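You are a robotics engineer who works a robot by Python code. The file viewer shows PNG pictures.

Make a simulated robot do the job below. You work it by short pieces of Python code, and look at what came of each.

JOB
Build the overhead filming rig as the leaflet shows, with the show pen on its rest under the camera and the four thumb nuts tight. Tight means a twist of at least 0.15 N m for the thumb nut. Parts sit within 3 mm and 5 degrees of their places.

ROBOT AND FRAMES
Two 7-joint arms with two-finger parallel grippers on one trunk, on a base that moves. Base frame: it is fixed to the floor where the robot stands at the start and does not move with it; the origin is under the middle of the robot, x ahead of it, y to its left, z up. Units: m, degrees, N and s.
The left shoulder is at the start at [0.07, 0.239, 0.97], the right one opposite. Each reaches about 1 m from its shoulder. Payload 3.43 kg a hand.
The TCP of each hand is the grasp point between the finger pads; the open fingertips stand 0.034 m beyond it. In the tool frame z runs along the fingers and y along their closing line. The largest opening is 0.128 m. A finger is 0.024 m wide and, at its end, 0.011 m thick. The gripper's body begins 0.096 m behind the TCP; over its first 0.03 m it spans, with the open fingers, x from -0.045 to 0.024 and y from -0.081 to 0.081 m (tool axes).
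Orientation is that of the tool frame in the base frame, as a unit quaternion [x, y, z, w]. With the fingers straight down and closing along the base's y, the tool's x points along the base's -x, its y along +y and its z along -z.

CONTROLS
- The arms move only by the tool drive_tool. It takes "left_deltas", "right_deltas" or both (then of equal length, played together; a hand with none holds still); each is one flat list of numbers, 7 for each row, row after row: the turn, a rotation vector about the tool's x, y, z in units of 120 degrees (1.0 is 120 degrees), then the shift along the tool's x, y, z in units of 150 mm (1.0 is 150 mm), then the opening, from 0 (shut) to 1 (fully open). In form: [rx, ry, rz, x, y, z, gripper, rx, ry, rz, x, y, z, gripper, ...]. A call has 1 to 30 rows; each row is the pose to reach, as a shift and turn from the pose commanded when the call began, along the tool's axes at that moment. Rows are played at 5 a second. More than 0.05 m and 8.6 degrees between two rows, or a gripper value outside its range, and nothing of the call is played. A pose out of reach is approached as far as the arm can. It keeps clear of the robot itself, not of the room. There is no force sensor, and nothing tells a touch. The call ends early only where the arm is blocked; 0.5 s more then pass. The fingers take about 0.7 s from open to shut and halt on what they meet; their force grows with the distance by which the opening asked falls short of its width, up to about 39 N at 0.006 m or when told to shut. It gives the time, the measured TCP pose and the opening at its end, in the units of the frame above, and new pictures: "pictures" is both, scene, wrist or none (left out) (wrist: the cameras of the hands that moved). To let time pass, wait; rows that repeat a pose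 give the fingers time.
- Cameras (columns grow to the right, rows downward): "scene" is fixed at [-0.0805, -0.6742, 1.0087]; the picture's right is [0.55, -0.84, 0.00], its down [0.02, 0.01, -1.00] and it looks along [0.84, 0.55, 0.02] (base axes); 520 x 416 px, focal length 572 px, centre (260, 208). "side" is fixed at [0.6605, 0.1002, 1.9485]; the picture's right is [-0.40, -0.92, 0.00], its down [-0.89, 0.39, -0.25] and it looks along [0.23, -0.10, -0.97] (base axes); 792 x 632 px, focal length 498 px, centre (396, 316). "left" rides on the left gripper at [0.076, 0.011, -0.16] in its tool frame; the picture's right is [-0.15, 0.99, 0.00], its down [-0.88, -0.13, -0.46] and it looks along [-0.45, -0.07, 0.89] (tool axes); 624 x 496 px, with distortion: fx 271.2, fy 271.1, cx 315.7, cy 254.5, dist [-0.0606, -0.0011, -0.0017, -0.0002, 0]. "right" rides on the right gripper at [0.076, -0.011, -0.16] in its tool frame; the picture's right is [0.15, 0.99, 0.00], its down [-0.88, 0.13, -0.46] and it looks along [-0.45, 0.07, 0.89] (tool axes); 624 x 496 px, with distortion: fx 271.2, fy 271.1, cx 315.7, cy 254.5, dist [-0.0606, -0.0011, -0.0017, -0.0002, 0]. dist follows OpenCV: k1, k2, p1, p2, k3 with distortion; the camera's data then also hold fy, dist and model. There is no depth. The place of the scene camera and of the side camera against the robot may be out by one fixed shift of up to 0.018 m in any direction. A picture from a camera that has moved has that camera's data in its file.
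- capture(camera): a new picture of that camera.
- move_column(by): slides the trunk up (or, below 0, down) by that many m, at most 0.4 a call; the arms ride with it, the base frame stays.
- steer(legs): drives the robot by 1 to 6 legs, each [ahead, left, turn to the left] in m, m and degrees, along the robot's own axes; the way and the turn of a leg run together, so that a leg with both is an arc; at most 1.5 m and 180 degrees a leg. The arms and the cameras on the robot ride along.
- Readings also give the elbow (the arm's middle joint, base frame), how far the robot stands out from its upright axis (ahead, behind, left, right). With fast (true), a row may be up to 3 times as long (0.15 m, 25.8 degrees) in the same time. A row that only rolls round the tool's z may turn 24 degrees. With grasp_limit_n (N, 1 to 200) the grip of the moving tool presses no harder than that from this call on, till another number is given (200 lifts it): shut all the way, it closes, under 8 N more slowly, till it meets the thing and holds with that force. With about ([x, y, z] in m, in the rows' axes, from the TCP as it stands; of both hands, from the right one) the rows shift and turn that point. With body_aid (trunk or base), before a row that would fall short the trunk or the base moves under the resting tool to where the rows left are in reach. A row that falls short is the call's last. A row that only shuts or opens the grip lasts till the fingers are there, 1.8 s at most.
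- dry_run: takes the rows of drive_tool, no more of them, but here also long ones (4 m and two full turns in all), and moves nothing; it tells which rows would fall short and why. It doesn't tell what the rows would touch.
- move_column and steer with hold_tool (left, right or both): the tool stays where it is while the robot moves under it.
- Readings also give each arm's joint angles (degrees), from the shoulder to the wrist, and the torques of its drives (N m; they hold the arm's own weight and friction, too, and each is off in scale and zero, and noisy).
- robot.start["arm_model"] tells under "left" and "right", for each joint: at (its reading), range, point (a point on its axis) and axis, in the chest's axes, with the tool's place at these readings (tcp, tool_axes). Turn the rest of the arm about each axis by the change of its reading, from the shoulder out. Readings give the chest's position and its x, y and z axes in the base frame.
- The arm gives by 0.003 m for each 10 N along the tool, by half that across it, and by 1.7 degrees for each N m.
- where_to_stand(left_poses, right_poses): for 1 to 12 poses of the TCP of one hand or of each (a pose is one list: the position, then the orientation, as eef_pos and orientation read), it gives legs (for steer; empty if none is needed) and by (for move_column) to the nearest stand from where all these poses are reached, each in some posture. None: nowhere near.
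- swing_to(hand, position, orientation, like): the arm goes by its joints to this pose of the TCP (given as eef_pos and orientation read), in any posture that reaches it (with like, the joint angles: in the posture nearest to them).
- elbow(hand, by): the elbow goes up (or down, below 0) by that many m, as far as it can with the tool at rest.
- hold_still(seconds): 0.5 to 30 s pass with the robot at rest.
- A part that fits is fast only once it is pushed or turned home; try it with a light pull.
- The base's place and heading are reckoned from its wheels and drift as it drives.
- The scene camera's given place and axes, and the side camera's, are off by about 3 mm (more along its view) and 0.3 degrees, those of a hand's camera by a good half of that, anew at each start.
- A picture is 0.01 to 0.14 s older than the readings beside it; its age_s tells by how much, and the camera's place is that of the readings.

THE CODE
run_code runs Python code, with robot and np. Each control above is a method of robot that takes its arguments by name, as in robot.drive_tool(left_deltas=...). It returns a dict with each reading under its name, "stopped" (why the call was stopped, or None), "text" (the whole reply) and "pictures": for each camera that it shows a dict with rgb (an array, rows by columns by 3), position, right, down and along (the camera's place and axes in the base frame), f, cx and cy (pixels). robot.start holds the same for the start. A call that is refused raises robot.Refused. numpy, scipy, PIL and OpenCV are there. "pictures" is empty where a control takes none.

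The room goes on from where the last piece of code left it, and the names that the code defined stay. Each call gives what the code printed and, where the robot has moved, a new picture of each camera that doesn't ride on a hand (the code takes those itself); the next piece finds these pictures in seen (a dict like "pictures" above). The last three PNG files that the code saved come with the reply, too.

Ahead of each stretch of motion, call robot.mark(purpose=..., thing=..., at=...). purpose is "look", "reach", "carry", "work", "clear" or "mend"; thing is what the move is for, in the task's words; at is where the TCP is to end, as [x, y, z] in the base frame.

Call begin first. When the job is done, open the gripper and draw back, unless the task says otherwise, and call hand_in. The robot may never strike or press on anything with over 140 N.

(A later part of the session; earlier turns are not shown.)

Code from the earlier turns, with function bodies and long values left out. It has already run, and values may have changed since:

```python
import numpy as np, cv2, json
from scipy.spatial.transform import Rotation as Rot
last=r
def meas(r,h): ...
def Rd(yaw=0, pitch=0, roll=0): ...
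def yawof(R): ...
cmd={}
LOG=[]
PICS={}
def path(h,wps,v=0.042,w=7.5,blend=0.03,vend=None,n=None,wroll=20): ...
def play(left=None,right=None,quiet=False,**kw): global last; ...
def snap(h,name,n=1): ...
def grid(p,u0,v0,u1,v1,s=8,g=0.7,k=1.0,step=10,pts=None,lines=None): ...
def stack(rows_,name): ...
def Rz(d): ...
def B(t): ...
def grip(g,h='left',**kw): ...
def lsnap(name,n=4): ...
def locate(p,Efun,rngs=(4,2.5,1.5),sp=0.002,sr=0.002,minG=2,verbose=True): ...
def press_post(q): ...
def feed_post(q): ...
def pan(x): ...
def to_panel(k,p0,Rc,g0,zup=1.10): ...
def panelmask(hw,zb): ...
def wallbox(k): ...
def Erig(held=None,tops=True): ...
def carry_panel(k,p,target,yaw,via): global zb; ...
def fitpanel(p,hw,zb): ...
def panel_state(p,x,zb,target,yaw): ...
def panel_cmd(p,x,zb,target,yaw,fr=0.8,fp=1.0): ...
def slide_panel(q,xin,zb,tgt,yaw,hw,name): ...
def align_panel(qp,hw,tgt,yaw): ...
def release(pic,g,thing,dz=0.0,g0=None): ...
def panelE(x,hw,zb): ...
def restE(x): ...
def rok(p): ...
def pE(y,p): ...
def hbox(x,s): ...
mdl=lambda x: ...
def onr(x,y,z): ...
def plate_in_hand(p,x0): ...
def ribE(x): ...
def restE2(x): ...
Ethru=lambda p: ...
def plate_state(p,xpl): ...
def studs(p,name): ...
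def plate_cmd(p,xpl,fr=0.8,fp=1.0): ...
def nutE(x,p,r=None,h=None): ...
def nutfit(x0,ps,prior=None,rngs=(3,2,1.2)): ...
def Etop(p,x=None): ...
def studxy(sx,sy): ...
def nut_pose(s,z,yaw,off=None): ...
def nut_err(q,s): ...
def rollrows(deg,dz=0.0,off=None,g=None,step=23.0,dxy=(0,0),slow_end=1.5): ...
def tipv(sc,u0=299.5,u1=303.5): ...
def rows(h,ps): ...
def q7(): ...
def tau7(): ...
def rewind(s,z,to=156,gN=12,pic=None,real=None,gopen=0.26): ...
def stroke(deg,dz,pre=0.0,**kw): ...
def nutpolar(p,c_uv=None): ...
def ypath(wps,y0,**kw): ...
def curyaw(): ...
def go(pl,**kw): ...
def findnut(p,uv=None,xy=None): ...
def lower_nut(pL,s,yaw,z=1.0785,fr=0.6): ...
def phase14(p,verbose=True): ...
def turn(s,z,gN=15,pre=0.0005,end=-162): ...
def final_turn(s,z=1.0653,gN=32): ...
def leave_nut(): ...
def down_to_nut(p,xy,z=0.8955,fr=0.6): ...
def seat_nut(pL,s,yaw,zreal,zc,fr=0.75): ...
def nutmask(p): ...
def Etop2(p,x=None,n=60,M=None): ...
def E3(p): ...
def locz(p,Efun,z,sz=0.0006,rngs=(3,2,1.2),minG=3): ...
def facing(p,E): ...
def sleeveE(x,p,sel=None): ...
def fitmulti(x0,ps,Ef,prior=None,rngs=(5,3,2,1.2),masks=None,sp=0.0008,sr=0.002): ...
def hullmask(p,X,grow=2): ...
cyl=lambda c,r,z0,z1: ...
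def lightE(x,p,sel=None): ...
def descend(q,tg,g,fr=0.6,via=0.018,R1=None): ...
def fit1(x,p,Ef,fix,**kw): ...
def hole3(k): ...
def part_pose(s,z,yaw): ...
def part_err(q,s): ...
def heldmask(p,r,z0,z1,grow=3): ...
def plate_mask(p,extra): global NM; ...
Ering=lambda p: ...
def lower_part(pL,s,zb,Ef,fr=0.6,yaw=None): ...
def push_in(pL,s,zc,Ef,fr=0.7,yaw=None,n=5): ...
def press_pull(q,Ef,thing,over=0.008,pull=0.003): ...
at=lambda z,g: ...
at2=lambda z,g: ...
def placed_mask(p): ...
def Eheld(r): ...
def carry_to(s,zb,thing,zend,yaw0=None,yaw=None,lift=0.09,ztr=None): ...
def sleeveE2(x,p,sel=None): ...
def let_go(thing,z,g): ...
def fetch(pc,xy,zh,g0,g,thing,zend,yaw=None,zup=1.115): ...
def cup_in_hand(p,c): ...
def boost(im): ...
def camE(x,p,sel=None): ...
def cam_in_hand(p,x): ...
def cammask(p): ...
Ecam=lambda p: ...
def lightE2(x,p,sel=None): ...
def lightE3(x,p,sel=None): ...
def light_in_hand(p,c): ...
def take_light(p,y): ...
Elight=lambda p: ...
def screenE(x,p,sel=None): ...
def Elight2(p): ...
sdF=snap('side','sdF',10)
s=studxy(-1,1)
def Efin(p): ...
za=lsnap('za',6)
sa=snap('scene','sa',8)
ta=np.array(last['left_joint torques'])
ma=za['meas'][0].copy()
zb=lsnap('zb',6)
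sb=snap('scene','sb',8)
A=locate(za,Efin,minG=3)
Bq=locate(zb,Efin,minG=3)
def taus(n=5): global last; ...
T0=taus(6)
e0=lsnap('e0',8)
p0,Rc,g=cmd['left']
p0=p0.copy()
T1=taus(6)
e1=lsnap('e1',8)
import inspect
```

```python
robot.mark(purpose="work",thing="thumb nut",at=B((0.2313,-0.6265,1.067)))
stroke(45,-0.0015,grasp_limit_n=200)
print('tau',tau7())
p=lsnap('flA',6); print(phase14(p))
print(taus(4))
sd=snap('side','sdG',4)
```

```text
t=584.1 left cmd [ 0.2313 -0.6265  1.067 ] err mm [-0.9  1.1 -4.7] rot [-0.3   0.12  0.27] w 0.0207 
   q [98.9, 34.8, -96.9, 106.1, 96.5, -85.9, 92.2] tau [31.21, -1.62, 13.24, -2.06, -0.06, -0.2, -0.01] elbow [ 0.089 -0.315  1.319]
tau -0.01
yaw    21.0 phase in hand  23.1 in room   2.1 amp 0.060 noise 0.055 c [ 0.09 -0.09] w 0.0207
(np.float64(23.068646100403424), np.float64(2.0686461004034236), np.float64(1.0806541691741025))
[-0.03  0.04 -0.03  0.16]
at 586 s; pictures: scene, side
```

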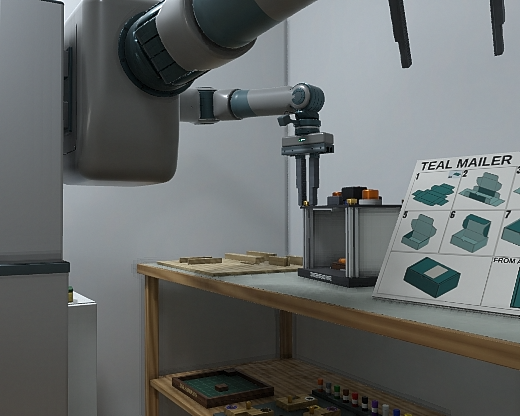

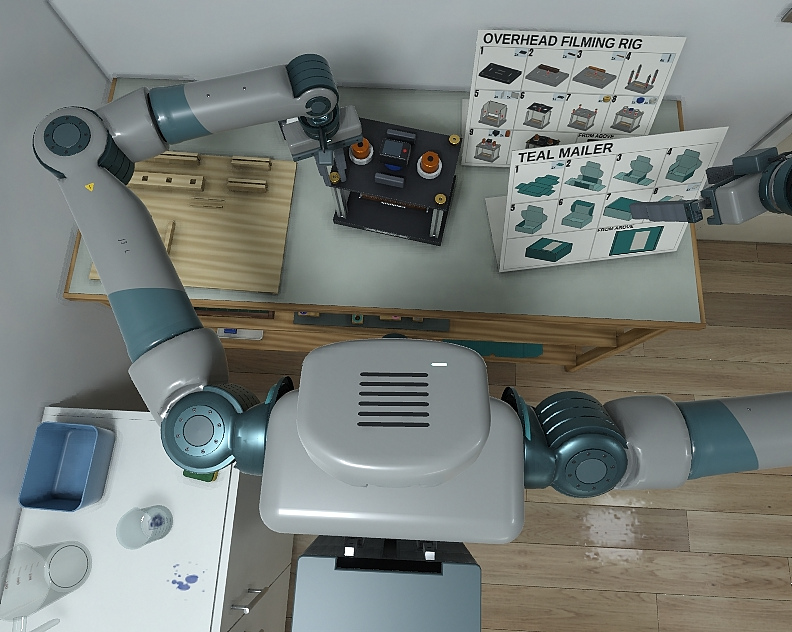

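```python
for L_ in LOG[-14:]:
    print(round(L_['t'],1),'cz',round(L_['cp'][2],4),'err',((L_['p']-L_['cp'])*1000).round(1),'yaw',round(yawof(L_['cR']),1),'w',L_['w'],'tau',L_['tau'],'chest',L_['chest'])
from PIL import Image
im=Image.fromarray(np.clip(p['f32'],0,255).astype(np.uint8))
im.resize((1248,992),Image.LANCZOS).save('a.png')
im.crop((255,170,375,290)).resize((960,960),Image.BICUBIC).save('b.png')
```

```text
555.9 cz 0.9235 err [ 2.  -0.2 -1.5] yaw 79.0 w 0.0349 tau [22.38, 1.03, 10.77, -2.01, -0.06, 0.15, -0.03] chest [0.6174, 0.1215, 1.2678]
559.7 cz 1.1277 err [ 4.  -2.4  0.2] yaw 79.0 w 0.0349 tau [30.94, -2.53, 12.12, -3.23, -0.09, 0.22, 0.16] chest [0.617, 0.1191, 1.2652]
560.9 cz 1.1063 err [-2.2  1.6 -0. ] yaw 79.0 w 0.0349 tau [30.64, -1.5, 11.98, -2.27, -0.16, 0.2, 0.16] chest [0.6167, 0.1193, 1.2643]
562.7 cz 1.0768 err [-0.6  0.7  0.7] yaw 79.0 w 0.0349 tau [27.48, -1.69, 10.18, -1.75, 0.06, 0.24, 0.12] chest [0.6159, 0.1196, 1.2673]
563.2 cz 1.072 err [-0.7  0.7  5.5] yaw 79.0 w 0.0349 tau [22.04, -4.41, 6.5, -1.06, 0.05, 0.3, 0.03] chest [0.6162, 0.1201, 1.2672]
564.4 cz 1.0775 err [-1.4  1.  -2. ] yaw 79.0 w 0.0467 tau [31.07, -2.29, 11.43, -2.71, -0.11, 0.16, 0.11] chest [0.6158, 0.1185, 1.2668]
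567.1 cz 1.22 err [-1.5  1.8 -0.5] yaw 79.0 w 0.1282 tau [22.62, -9.85, 11.22, -2.65, -0.02, 0.16, 0.13] chest [0.6162, 0.1205, 1.2648]
569.2 cz 1.1 err [-2.7  0.1 -1.7] yaw 79.0 w 0.06 tau [27.47, -3.79, 11.56, -2.45, -0.11, 0.18, 0.22] chest [0.6173, 0.1191, 1.2661]
571.4 cz 1.0672 err [ 0.1  0.6 -1.6] yaw 79.0 w 0.0323 tau [28.52, -2.48, 11.78, -2.01, -0.11, 0.25, 0.09] chest [0.6174, 0.1191, 1.2661]
572.2 cz 1.0672 err [ 0.1  0.9 -1.5] yaw 79.0 w 0.0207 tau [29.03, -4.53, 12.39, -2.8, -0.34, 0.46, 0.11] chest [0.6174, 0.1195, 1.2661]
573.3 cz 1.0572 err [0.3 1.4 6. ] yaw 79.0 w 0.0208 tau [20.19, -5.5, 6.73, -2.67, -0.93, 1.18, 0.03] chest [0.6146, 0.1216, 1.2657]
574.8 cz 1.0655 err [ 0.1  1.  -2.3] yaw 79.0 w 0.0208 tau [30.21, -1.97, 12.66, -3.38, -0.91, 0.19, 0.19] chest [0.6159, 0.1187, 1.2655]
579.3 cz 1.0655 err [ 0.3  1.  -2.1] yaw 66.0 w 0.0201 tau [30.25, -3.77, 14.36, -3.71, -0.79, 0.19, -0.01] chest [0.6165, 0.12, 1.2647]
584.1 cz 1.067 err [-0.9  1.1 -4.7] yaw 21.0 w 0.0207 tau [31.21, -1.62, 13.24, -2.06, -0.06, -0.2, -0.01] chest [0.6174, 0.1197, 1.2679]
at 586 s; pictures: a.png, b.png
```

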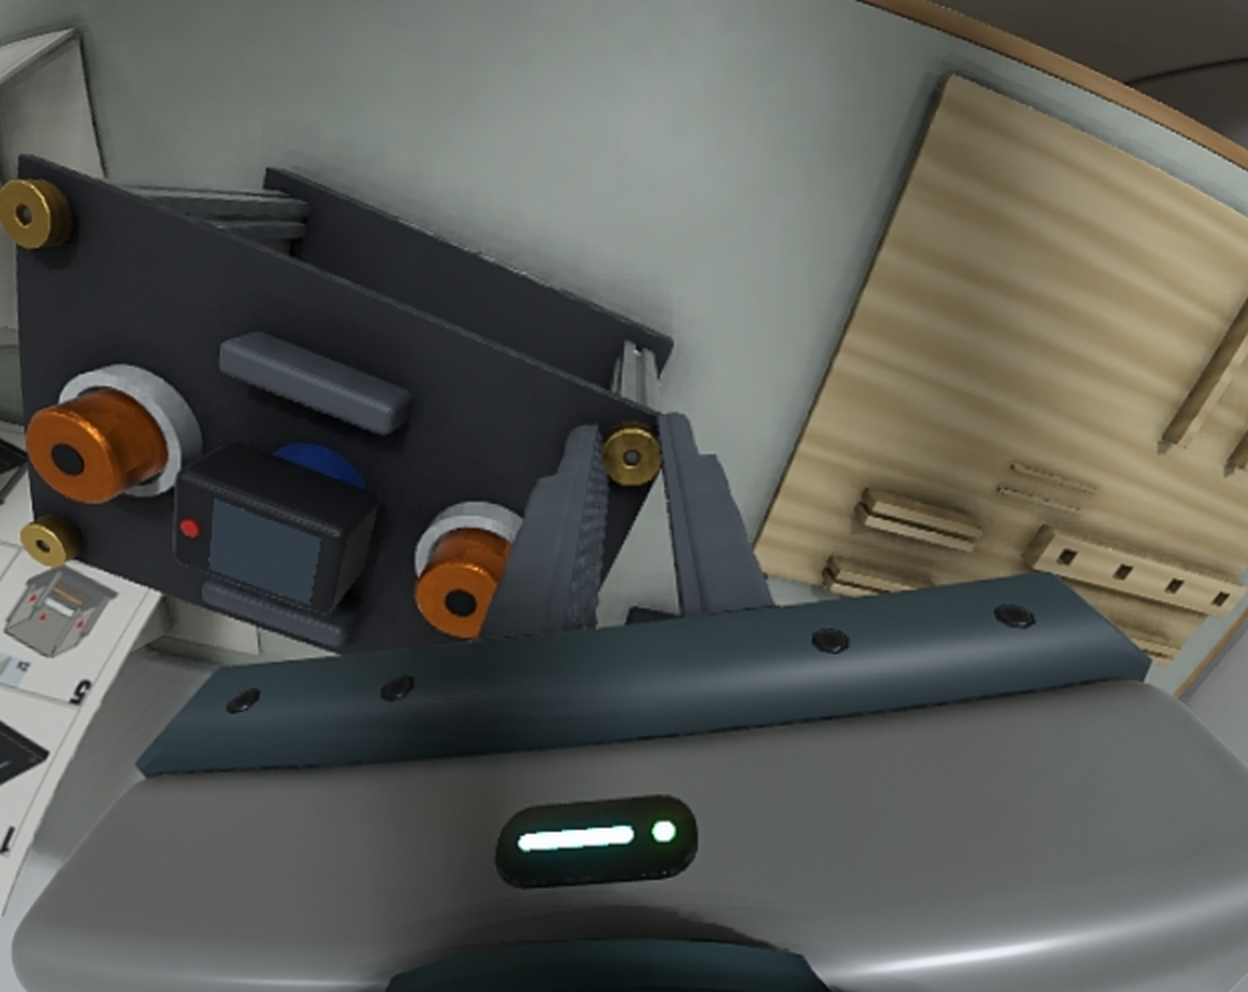

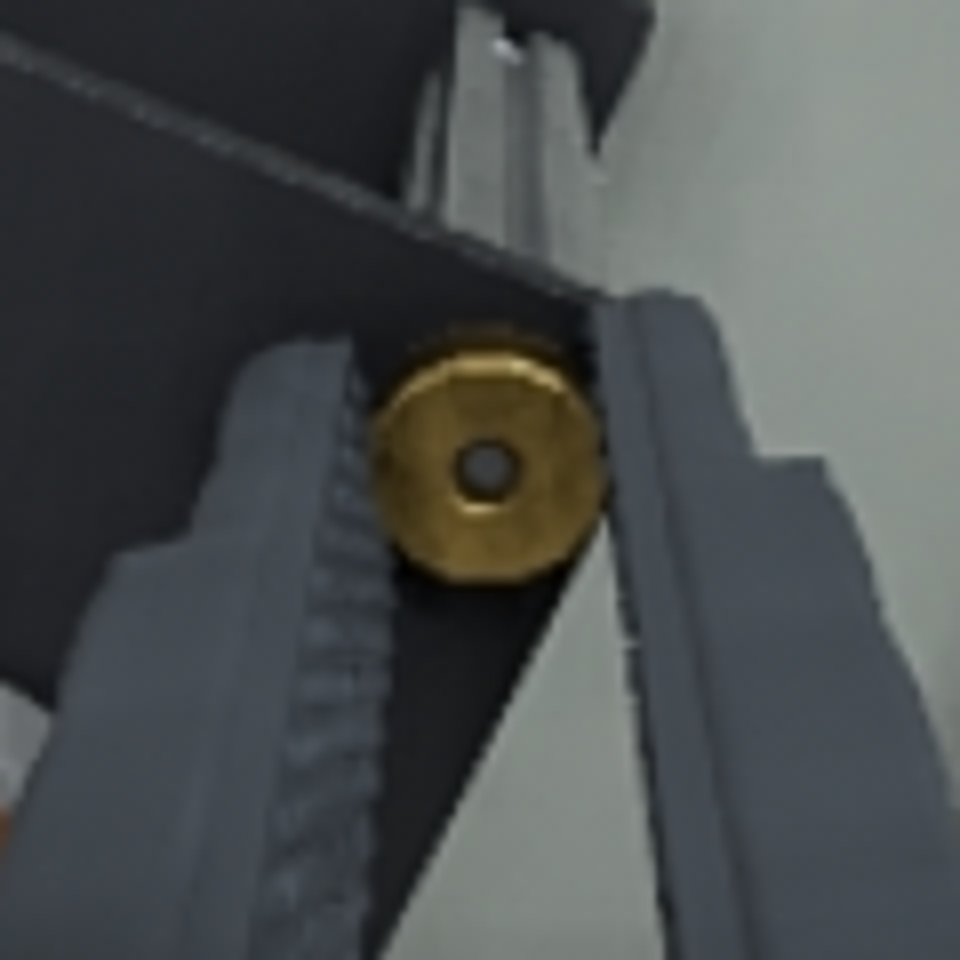

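```python
ks=list(PICS.keys()); print(ks[-10:])
pp,RR=meas(last,'left'); print('now',pp,(pp-cmd['left'][0])*1000,Rot.from_matrix(RR@cmd['left'][1].T).as_rotvec(degrees=True),last['left_grip_width'],last['left_joint torques'])
ims=[]
for k in [k for k in ks if 'cmd' in PICS[k] and 'raw' in PICS[k]][-4:]:
    q=PICS[k]; print(k,q['w'],yawof(q['cmd'][1])); phase14(q)
    I=np.clip((q['f32']/255)**0.7*255*1.2,0,255).astype(np.uint8)
    ims.append(Image.fromarray(I).crop((293,206,338,251)).resize((450,450),Image.BICUBIC))
W=Image.new('RGB',(450*len(ims),450))
for i,m in enumerate(ims): W.paste(m,(450*i,0))
W.save('a.png')
def cr(q,box,s): 
    return Image.fromarray(np.clip(q['f32'] if 'f32' in q else q['rgb'],0,255).astype(np.uint8)).crop(box).resize(((box[2]-box[0])*s,(box[3]-box[1])*s),Image.BICUBIC)
a=cr(sdF,(320,105,470,255),5); b=cr(sd,(320,105,470,255),5)
W=Image.new('RGB',(1500,750)); W.paste(a,(0,0)); W.paste(b,(750,0)); W.save('b.png')
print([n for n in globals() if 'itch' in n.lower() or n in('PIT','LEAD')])
```

```text
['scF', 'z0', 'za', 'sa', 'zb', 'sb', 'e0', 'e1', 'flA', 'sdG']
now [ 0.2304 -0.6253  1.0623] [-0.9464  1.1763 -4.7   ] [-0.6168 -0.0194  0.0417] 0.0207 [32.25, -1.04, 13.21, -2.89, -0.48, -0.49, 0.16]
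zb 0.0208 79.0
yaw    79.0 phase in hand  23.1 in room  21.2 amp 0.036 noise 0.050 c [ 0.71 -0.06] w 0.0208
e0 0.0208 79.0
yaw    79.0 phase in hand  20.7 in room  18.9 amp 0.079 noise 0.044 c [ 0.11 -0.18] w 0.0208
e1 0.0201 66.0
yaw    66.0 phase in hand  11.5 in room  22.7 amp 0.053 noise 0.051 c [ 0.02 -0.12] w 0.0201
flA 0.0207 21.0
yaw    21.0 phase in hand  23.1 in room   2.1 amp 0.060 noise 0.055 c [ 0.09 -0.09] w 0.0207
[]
at 586 s; pictures: a.png, b.png
```

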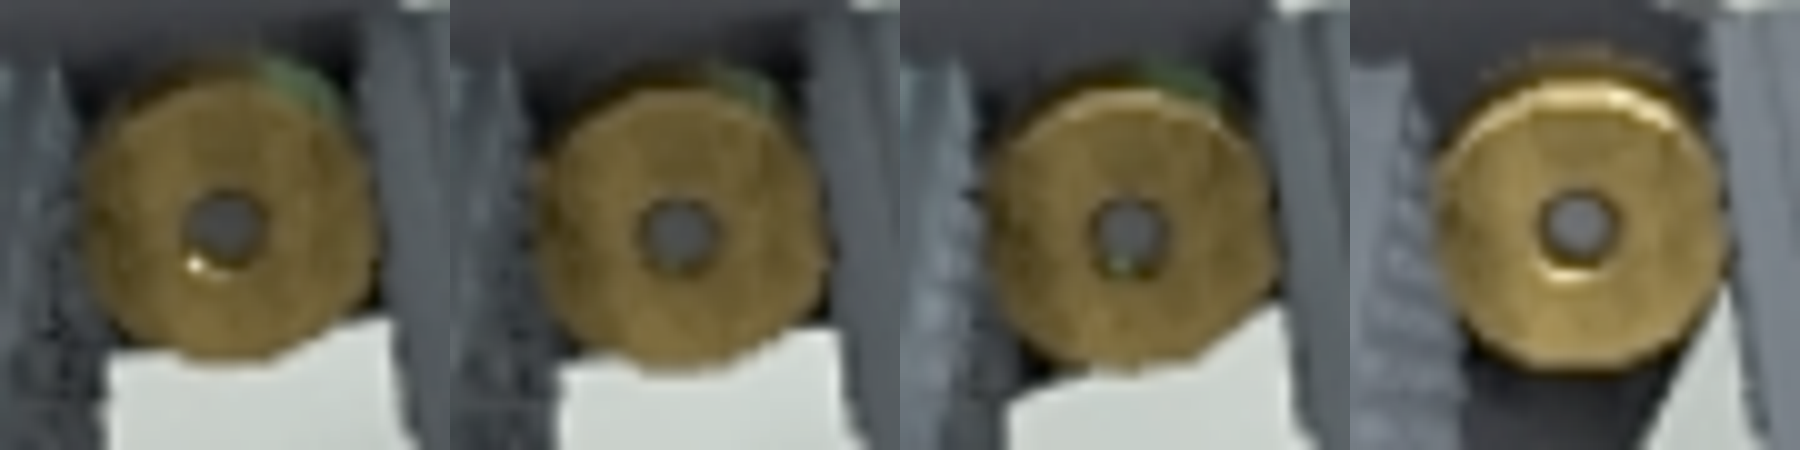

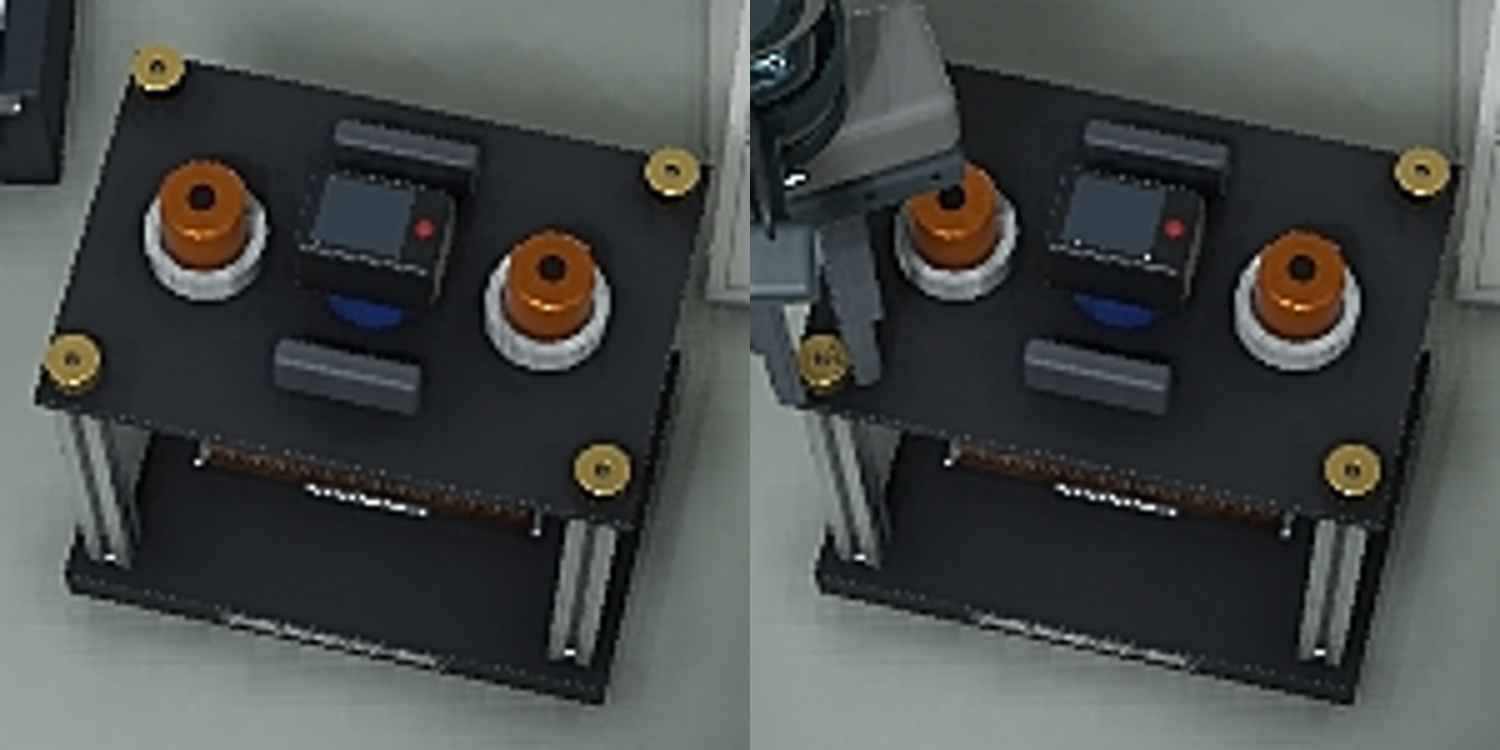

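```python
GO=0.30
def to_nut(s,yaw,zt=1.085,zup=1.118):
    p0,y0=leave_nut()
    robot.mark(purpose="reach",thing="thumb nut",at=B((s[0],s[1],1.0655)))
    pl=ypath([((p0[0],p0[1],zup),y0,GO),((s[0],s[1],zup),yaw,GO),((s[0],s[1],zt),yaw,GO)],y0,v=0.04,w=8.4,blend=0.015)
    go(pl)
s=studxy(1,1); print(s)
to_nut(s,21)
q=lsnap('hBL',4)
q2=locate(q,Etop2,minG=3)
im=Image.fromarray(np.clip(q['f32'],0,255).astype(np.uint8)); im.resize((1248,992),Image.LANCZOS).save('a.png')
```

```text
[ 0.3688 -0.6526]
t=589.6 left cmd [ 0.3688 -0.6526  1.085 ] err mm [-0.3  1.1 -1.5] rot [-0.21 -0.09  0.04] w 0.0378 
   q [98.2, 21.3, -96.0, 72.5, 98.2, -89.0, 72.1] tau [32.63, -1.09, 10.95, -1.31, -0.12, 0.23, 0.21] elbow [ 0.122 -0.406  1.32 ]
[114/128 med 0.10] 
 sd [0.0002 0.0001 0.0002 0.001  0.0016 0.0005]
tool [ 0.3695 -0.6519  1.0837] d mm [ 1.1 -0.4  1.1] deg [-0.11  0.    0.04] | vs cmd [ 0.6  0.7 -1.3] [-0.34 -0.21  0.13]
at 590 s; pictures: scene, side, a.png
```

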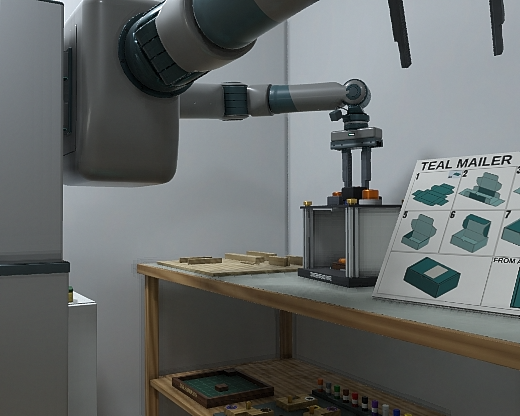

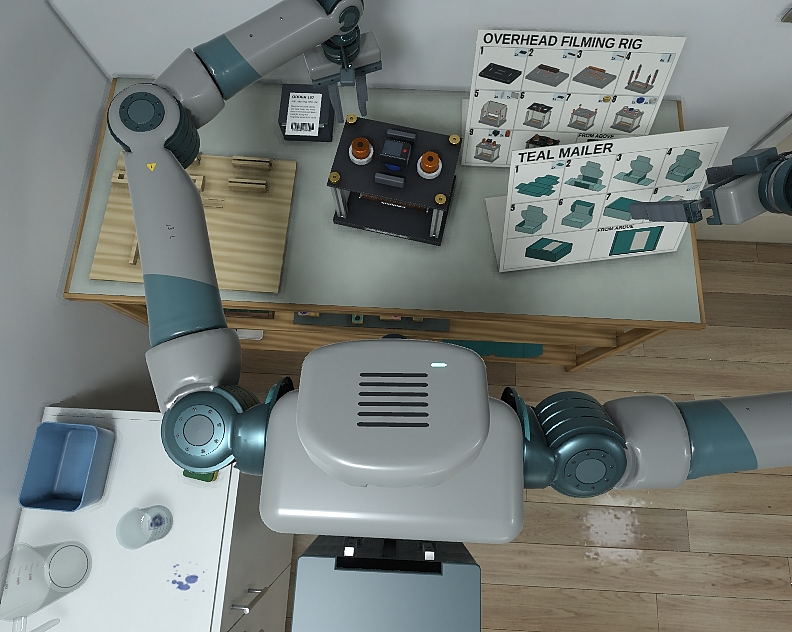

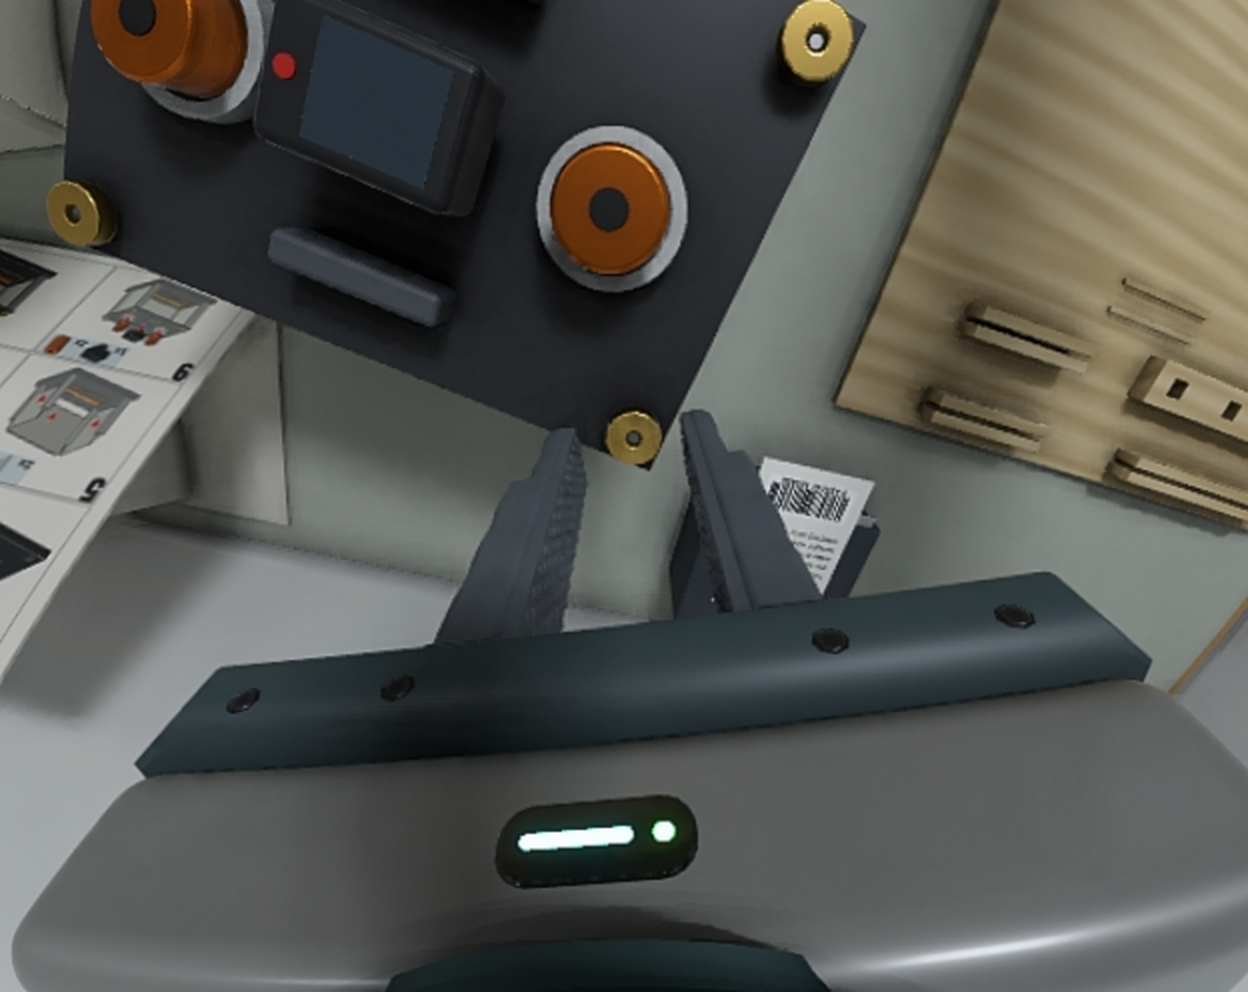

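```python
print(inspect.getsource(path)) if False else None
def down_grip(q2,s,yaw,z=1.066):
    off=(q2['tool'][0]-q2['cmd'][0])*0.4
    tg=np.array([s[0],s[1],z])-off
    pl=path('left',[(tg,Rd(yaw),0.26)],v=0.012,blend=0.005)
    play(left=pl)
    d=lsnap('_d',4); d2=locate(d,Etop2,minG=3); return d2
d2=down_grip(q2,s,21)
err=d2['tool'][0]-np.array([s[0],s[1],1.0655]); print(err*1000)
if np.abs(err[:2]).max()<0.002 and abs(err[2])<0.0025:
    robot.mark(purpose="work",thing="thumb nut",at=B((s[0],s[1],1.066)))
    grip(0.0,grasp_limit_n=200)
    pa=lsnap('blA',8); phase14(pa)
    Image.fromarray(np.clip(pa['f32'],0,255).astype(np.uint8)).crop((255,170,375,290)).resize((720,720),Image.BICUBIC).save('a.png')
```

```text
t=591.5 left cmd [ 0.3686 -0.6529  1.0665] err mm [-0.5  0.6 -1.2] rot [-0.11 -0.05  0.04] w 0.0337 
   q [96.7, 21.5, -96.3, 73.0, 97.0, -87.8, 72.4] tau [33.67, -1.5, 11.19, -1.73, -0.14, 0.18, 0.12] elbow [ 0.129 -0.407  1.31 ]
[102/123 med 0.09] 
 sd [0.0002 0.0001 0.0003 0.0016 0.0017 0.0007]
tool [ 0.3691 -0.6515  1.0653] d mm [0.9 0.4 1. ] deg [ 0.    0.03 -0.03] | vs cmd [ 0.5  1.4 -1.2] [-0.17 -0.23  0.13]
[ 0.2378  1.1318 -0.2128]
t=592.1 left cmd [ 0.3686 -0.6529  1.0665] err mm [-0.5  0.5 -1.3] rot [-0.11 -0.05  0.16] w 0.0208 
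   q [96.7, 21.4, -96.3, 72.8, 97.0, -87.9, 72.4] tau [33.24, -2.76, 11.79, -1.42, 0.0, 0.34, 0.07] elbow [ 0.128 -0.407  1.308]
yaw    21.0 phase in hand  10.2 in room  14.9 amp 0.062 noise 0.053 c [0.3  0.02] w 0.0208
at 592 s; pictures: scene, side, a.png
```

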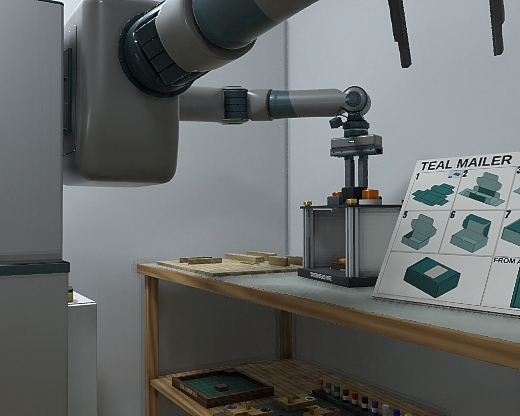

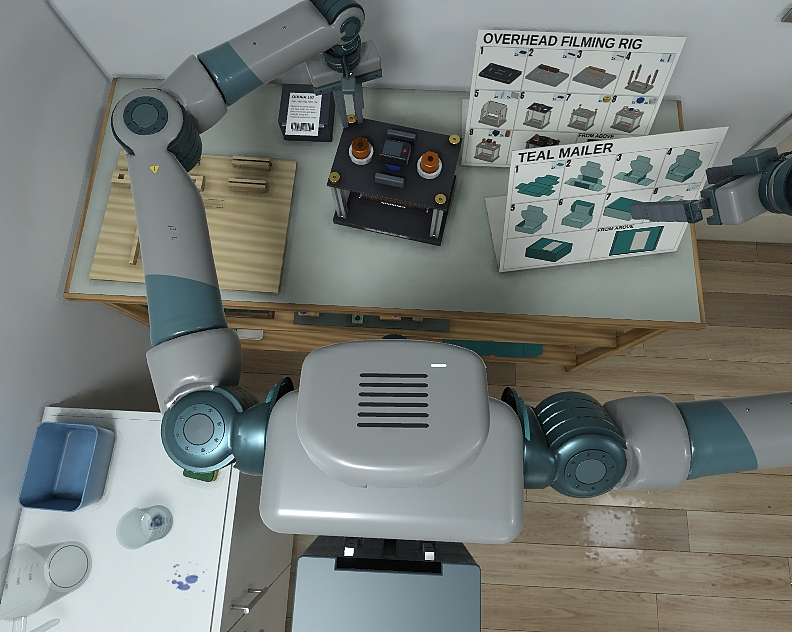

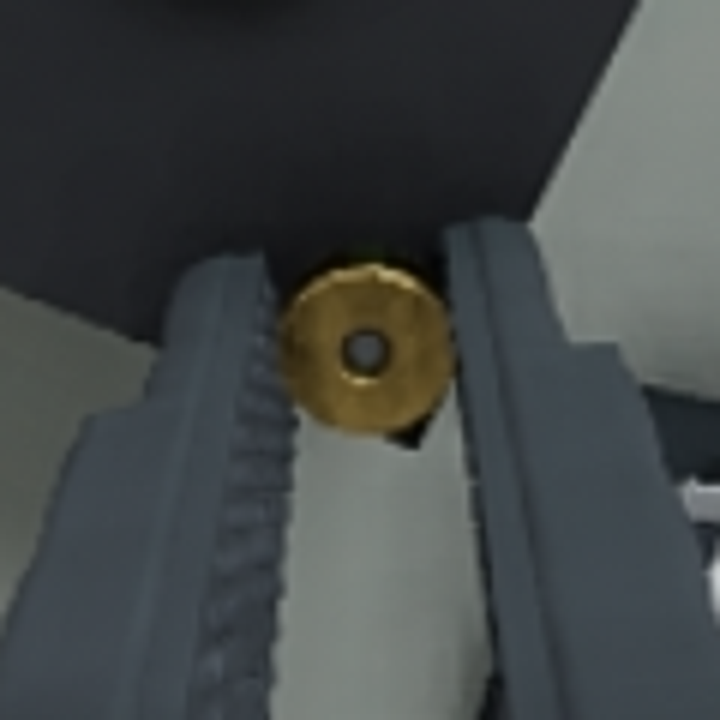

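```python
stroke(62,0.0,grasp_limit_n=200)
pb=lsnap('blB',8); phase14(pb)
def pair(*qs):
    W=Image.new('RGB',(540*len(qs),540))
    for i,q_ in enumerate(qs):
        I=np.clip((q_['f32']/255)**0.7*255*1.2,0,255).astype(np.uint8)
        W.paste(Image.fromarray(I).crop((293,206,338,251)).resize((540,540),Image.BICUBIC),(540*i,0))
    W.save('a.png')
pair(pa,pb)
_=locate(pb,Etop2,minG=3)
```

```text
t=593.5 left cmd [ 0.3686 -0.6529  1.0665] err mm [-0.5  0.7 -1.1] rot [-0.44  0.17  0.46] w 0.0206 
   q [96.0, 21.6, -94.7, 72.7, 96.4, -88.9, 10.4] tau [33.93, 0.24, 11.91, -2.18, -0.53, 0.03, -0.06] elbow [ 0.128 -0.408  1.304]
yaw   -41.0 phase in hand   1.8 in room  17.1 amp 0.039 noise 0.048 c [ 0.07 -0.12] w 0.0206
[127/165 med 0.04] 
 sd [0.0002 0.0001 0.0003 0.0013 0.0016 0.0006]
tool [ 0.3693 -0.6509  1.0655] d mm [0.9 0.7 0.4] deg [ 0.07 -0.01  0.07] | vs cmd [ 0.7  2.  -1. ] [-0.5   0.17  0.28]
at 593 s; pictures: scene, side, a.png
```

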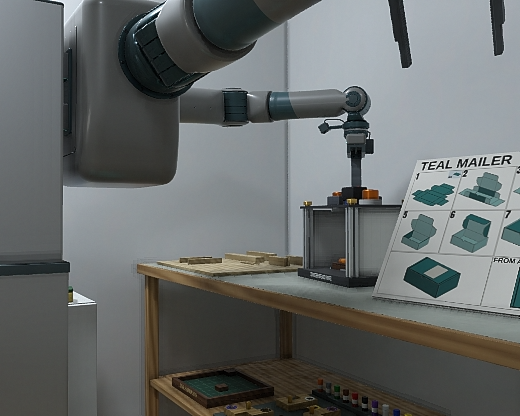

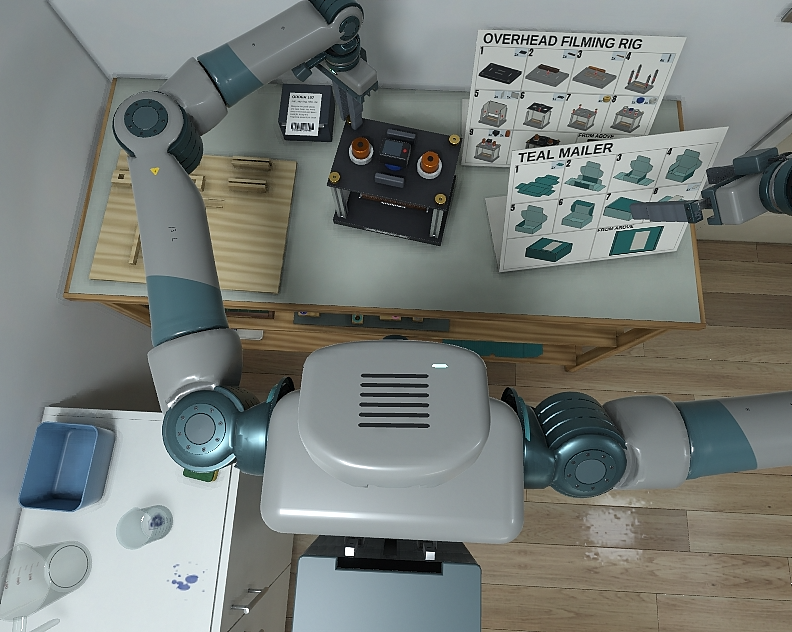

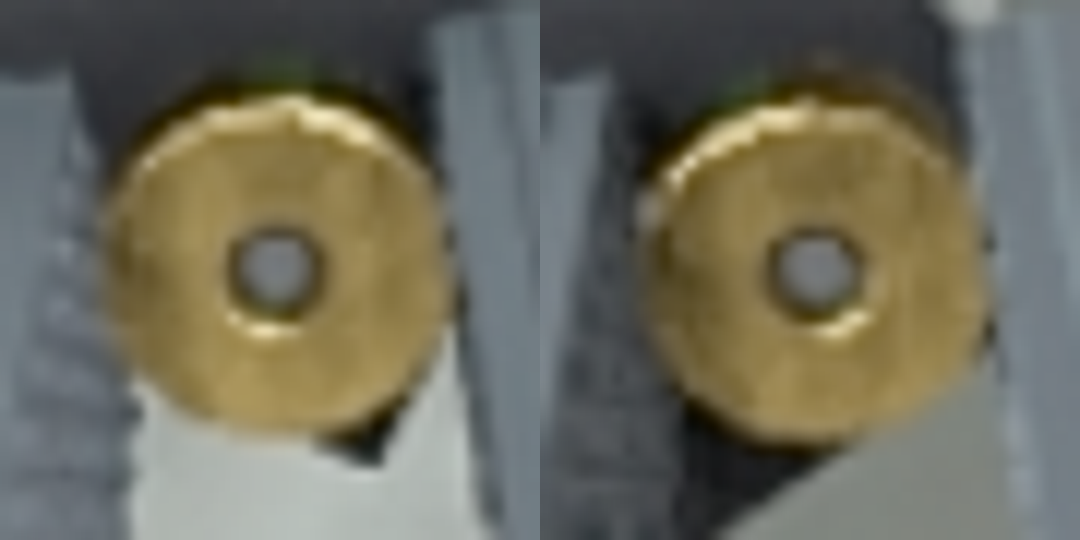

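```python
s=studxy(1,-1); print(s)
to_nut(s,-41,zup=1.105)
q=lsnap('hBR',4)
q2=locate(q,Etop2,minG=3)
im=Image.fromarray(np.clip(q['f32'],0,255).astype(np.uint8)); im.resize((1248,992),Image.LANCZOS).save('a.png')
```

```text
[ 0.3278 -0.8688]
t=596.9 left cmd [ 0.3278 -0.8688  1.085 ] err mm [-0.4  3.2 -0.9] rot [-0.45  0.06  0.04] w 0.0387 
   q [97.3, -1.0, -93.6, 62.5, 98.3, -89.5, 22.5] tau [32.69, -0.72, 10.71, -2.57, -0.1, 0.18, 0.09] elbow [ 0.145 -0.574  1.314]
[95/102 med 0.09] 
 sd [0.0002 0.0001 0.0002 0.0017 0.0018 0.0007]
tool [ 0.3269 -0.8653  1.0841] d mm [-0.2 -0.1  0. ] deg [-0.08 -0.08  0.05] | vs cmd [-0.9  3.5 -0.9] [-0.54 -0.03 -0.02]
at 597 s; pictures: scene, side, a.png
```

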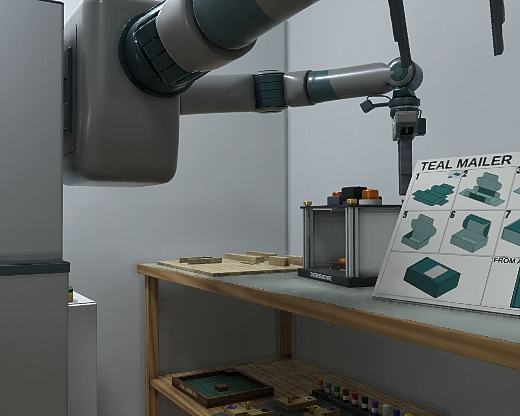

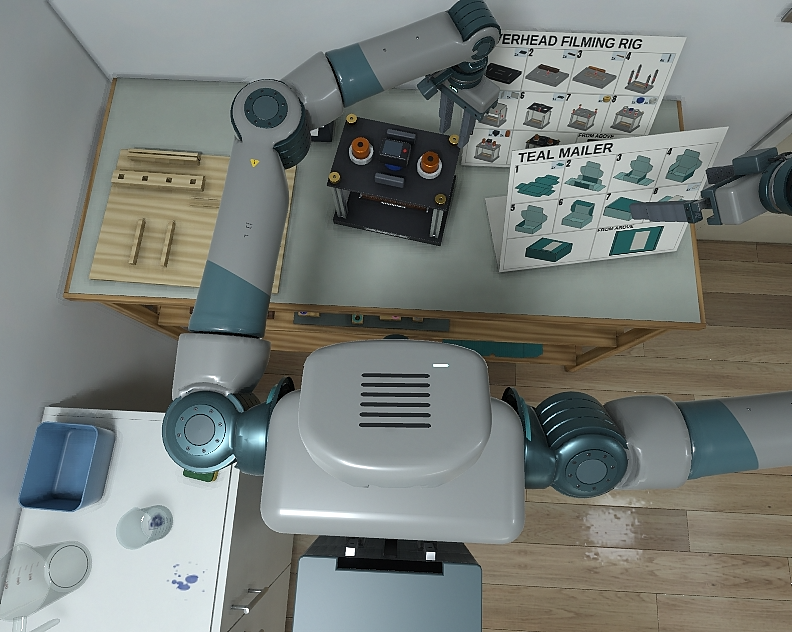

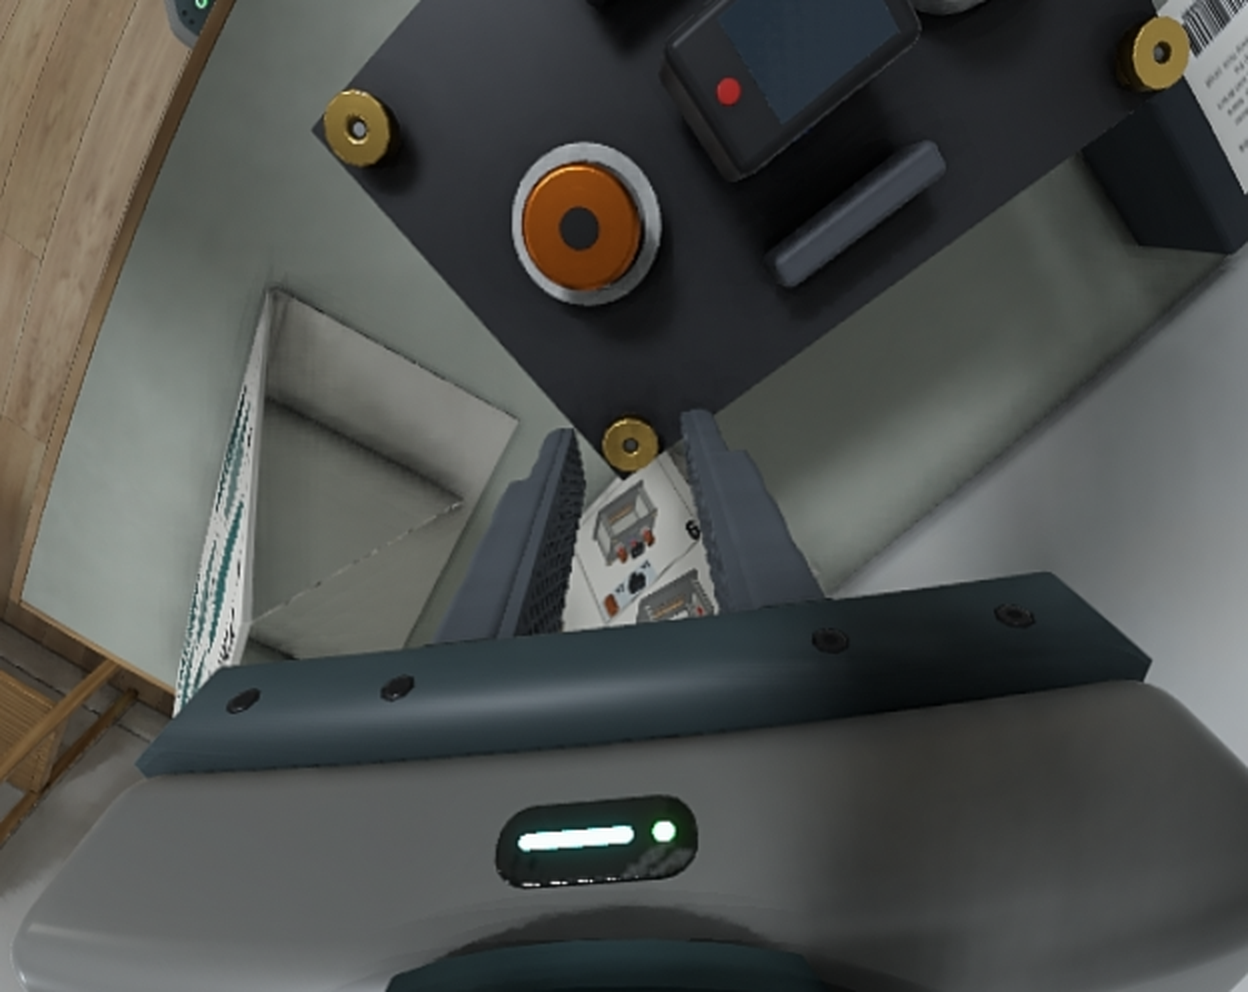

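```python
def down_grip(q2,s,yaw,z=1.066,fr=0.5):
    off=(q2['tool'][0]-q2['cmd'][0])*fr
    tg=np.array([s[0],s[1],z])-off
    pl=path('left',[(tg,Rd(yaw),0.26)],v=0.012,blend=0.005)
    play(left=pl)
    d=lsnap('_d',4); d2=locate(d,Etop2,minG=3); return d2
d2=down_grip(q2,s,-41,fr=0.6)
err=d2['tool'][0]-np.array([s[0],s[1],1.0655]); print(err*1000)
if np.abs(err[:2]).max()<0.002 and abs(err[2])<0.0025:
    robot.mark(purpose="work",thing="thumb nut",at=B((s[0],s[1],1.066)))
    grip(0.0,grasp_limit_n=200)
    pa=lsnap('brA',8); phase14(pa)
    Image.fromarray(np.clip(pa['f32'],0,255).astype(np.uint8)).crop((255,170,375,290)).resize((720,720),Image.BICUBIC).save('a.png')
```

```text
t=598.1 left cmd [ 0.3283 -0.8709  1.0665] err mm [-0.9  3.  -0.3] rot [-0.33  0.16 -0.05] w 0.0342 
   q [95.8, -1.5, -94.0, 62.0, 97.2, -88.6, 22.5] tau [32.83, 0.86, 9.73, -1.51, -0.23, 0.26, 0.16] elbow [ 0.144 -0.58   1.306]
[92/96 med 0.09] 
 sd [0.0001 0.0001 0.0002 0.0016 0.0017 0.0007]
tool [ 0.3279 -0.8684  1.066 ] d mm [ 0.  -0.3  0.6] deg [-0.09  0.02  0.06] | vs cmd [-0.5  2.4 -0.5] [-0.51  0.02 -0.01]
[0.0749 0.355  0.5428]
t=598.7 left cmd [ 0.3283 -0.8709  1.0665] err mm [-0.5  3.3 -0.4] rot [-0.37 -0.18  0.04] w 0.0204 
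   q [95.8, -1.4, -94.0, 62.3, 97.0, -88.4, 22.7] tau [32.21, -2.13, 10.9, -2.28, 0.24, 0.14, 0.07] elbow [ 0.145 -0.575  1.308]
yaw   -41.0 phase in hand  25.5 in room  15.1 amp 0.096 noise 0.039 c [ 0.92 -0.13] w 0.0204
at 599 s; pictures: scene, side, a.png
```

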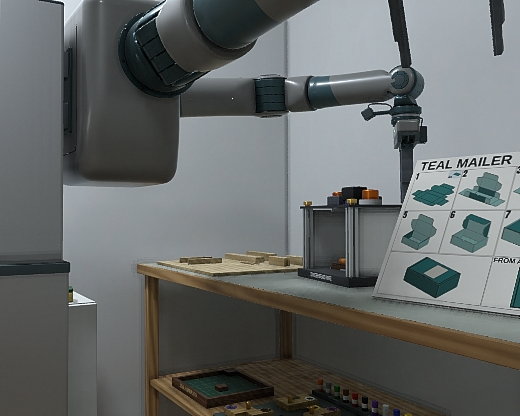

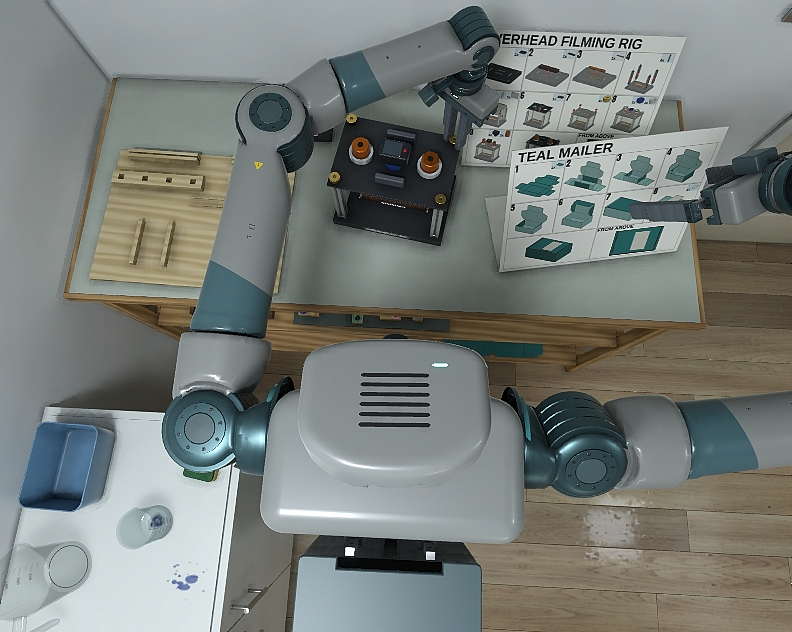

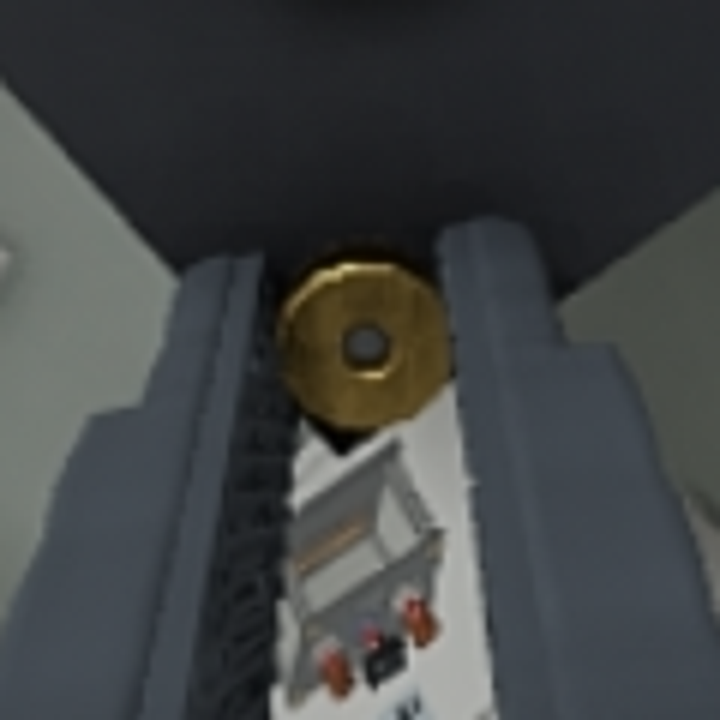

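```python
stroke(62,0.0,grasp_limit_n=200)
pb=lsnap('brB',8); phase14(pb)
pair(pa,pb)
_=locate(pb,Etop2,minG=3)
```

```text
t=600.0 left cmd [ 0.3283 -0.8709  1.0665] err mm [-0.4  0.6 -1.3] rot [-0.41  0.03 -0.13] w 0.021 
   q [95.0, -1.6, -91.8, 61.8, 95.4, -90.1, -39.4] tau [32.88, 2.45, 10.13, -2.27, -1.05, 0.36, -0.05] elbow [ 0.143 -0.578  1.297]
yaw  -103.0 phase in hand  21.3 in room  21.4 amp 0.104 noise 0.042 c [ 2.5  -0.05] w 0.021
[108/120 med 0.18] 
 sd [0.0001 0.0002 0.0003 0.0012 0.0017 0.0008]
tool [ 0.3277 -0.8703  1.0652] d mm [0.1 0.1 0. ] deg [0.07 0.02 0.04] | vs cmd [-0.6  0.6 -1.3] [-0.51  0.02 -0.07]
at 600 s; pictures: scene, side, a.png
```

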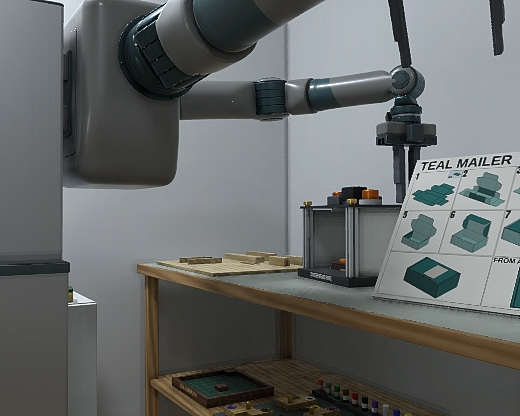

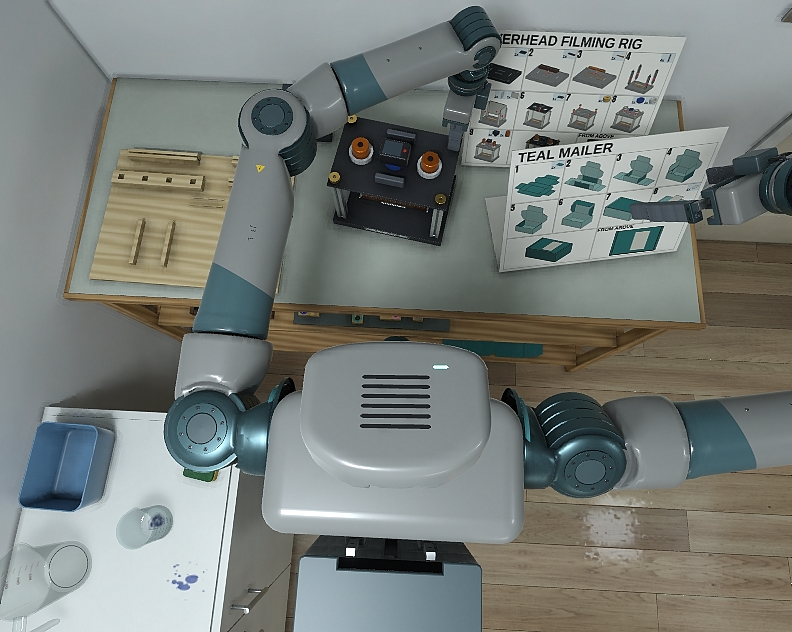

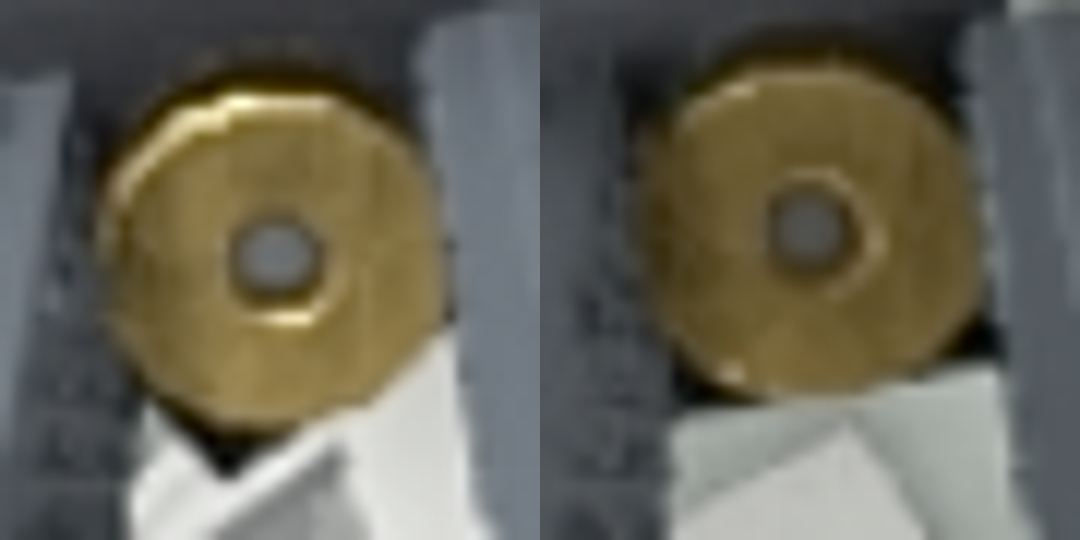

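```python
s=studxy(-1,-1); print(s)
to_nut(s,-103,zup=1.112)
q=lsnap('hFR',4)
q2=locate(q,Etop2,minG=3)
im=Image.fromarray(np.clip(q['f32'],0,255).astype(np.uint8)); im.resize((1248,992),Image.LANCZOS).save('a.png')
```

```text
[ 0.1903 -0.8427]
t=602.7 left cmd [ 0.1903 -0.8427  1.085 ] err mm [-2.1  1.2 -0.9] rot [-0.39 -0.13 -0.23] w 0.0384 
   q [97.4, 8.6, -90.2, 97.1, 97.1, -89.5, -14.3] tau [29.22, -0.78, 12.22, -2.5, 0.0, 0.16, 0.02] elbow [ 0.145 -0.504  1.317]
[92/107 med 0.11] 
 sd [0.0002 0.0002 0.0003 0.0016 0.0019 0.0008]
tool [ 0.1891 -0.8418  1.0841] d mm [ 0.9 -0.5  1.3] deg [0.01 0.   0.01] | vs cmd [-1.2  0.8 -0.9] [-0.35  0.02 -0.17]
at 603 s; pictures: scene, side, a.png
```

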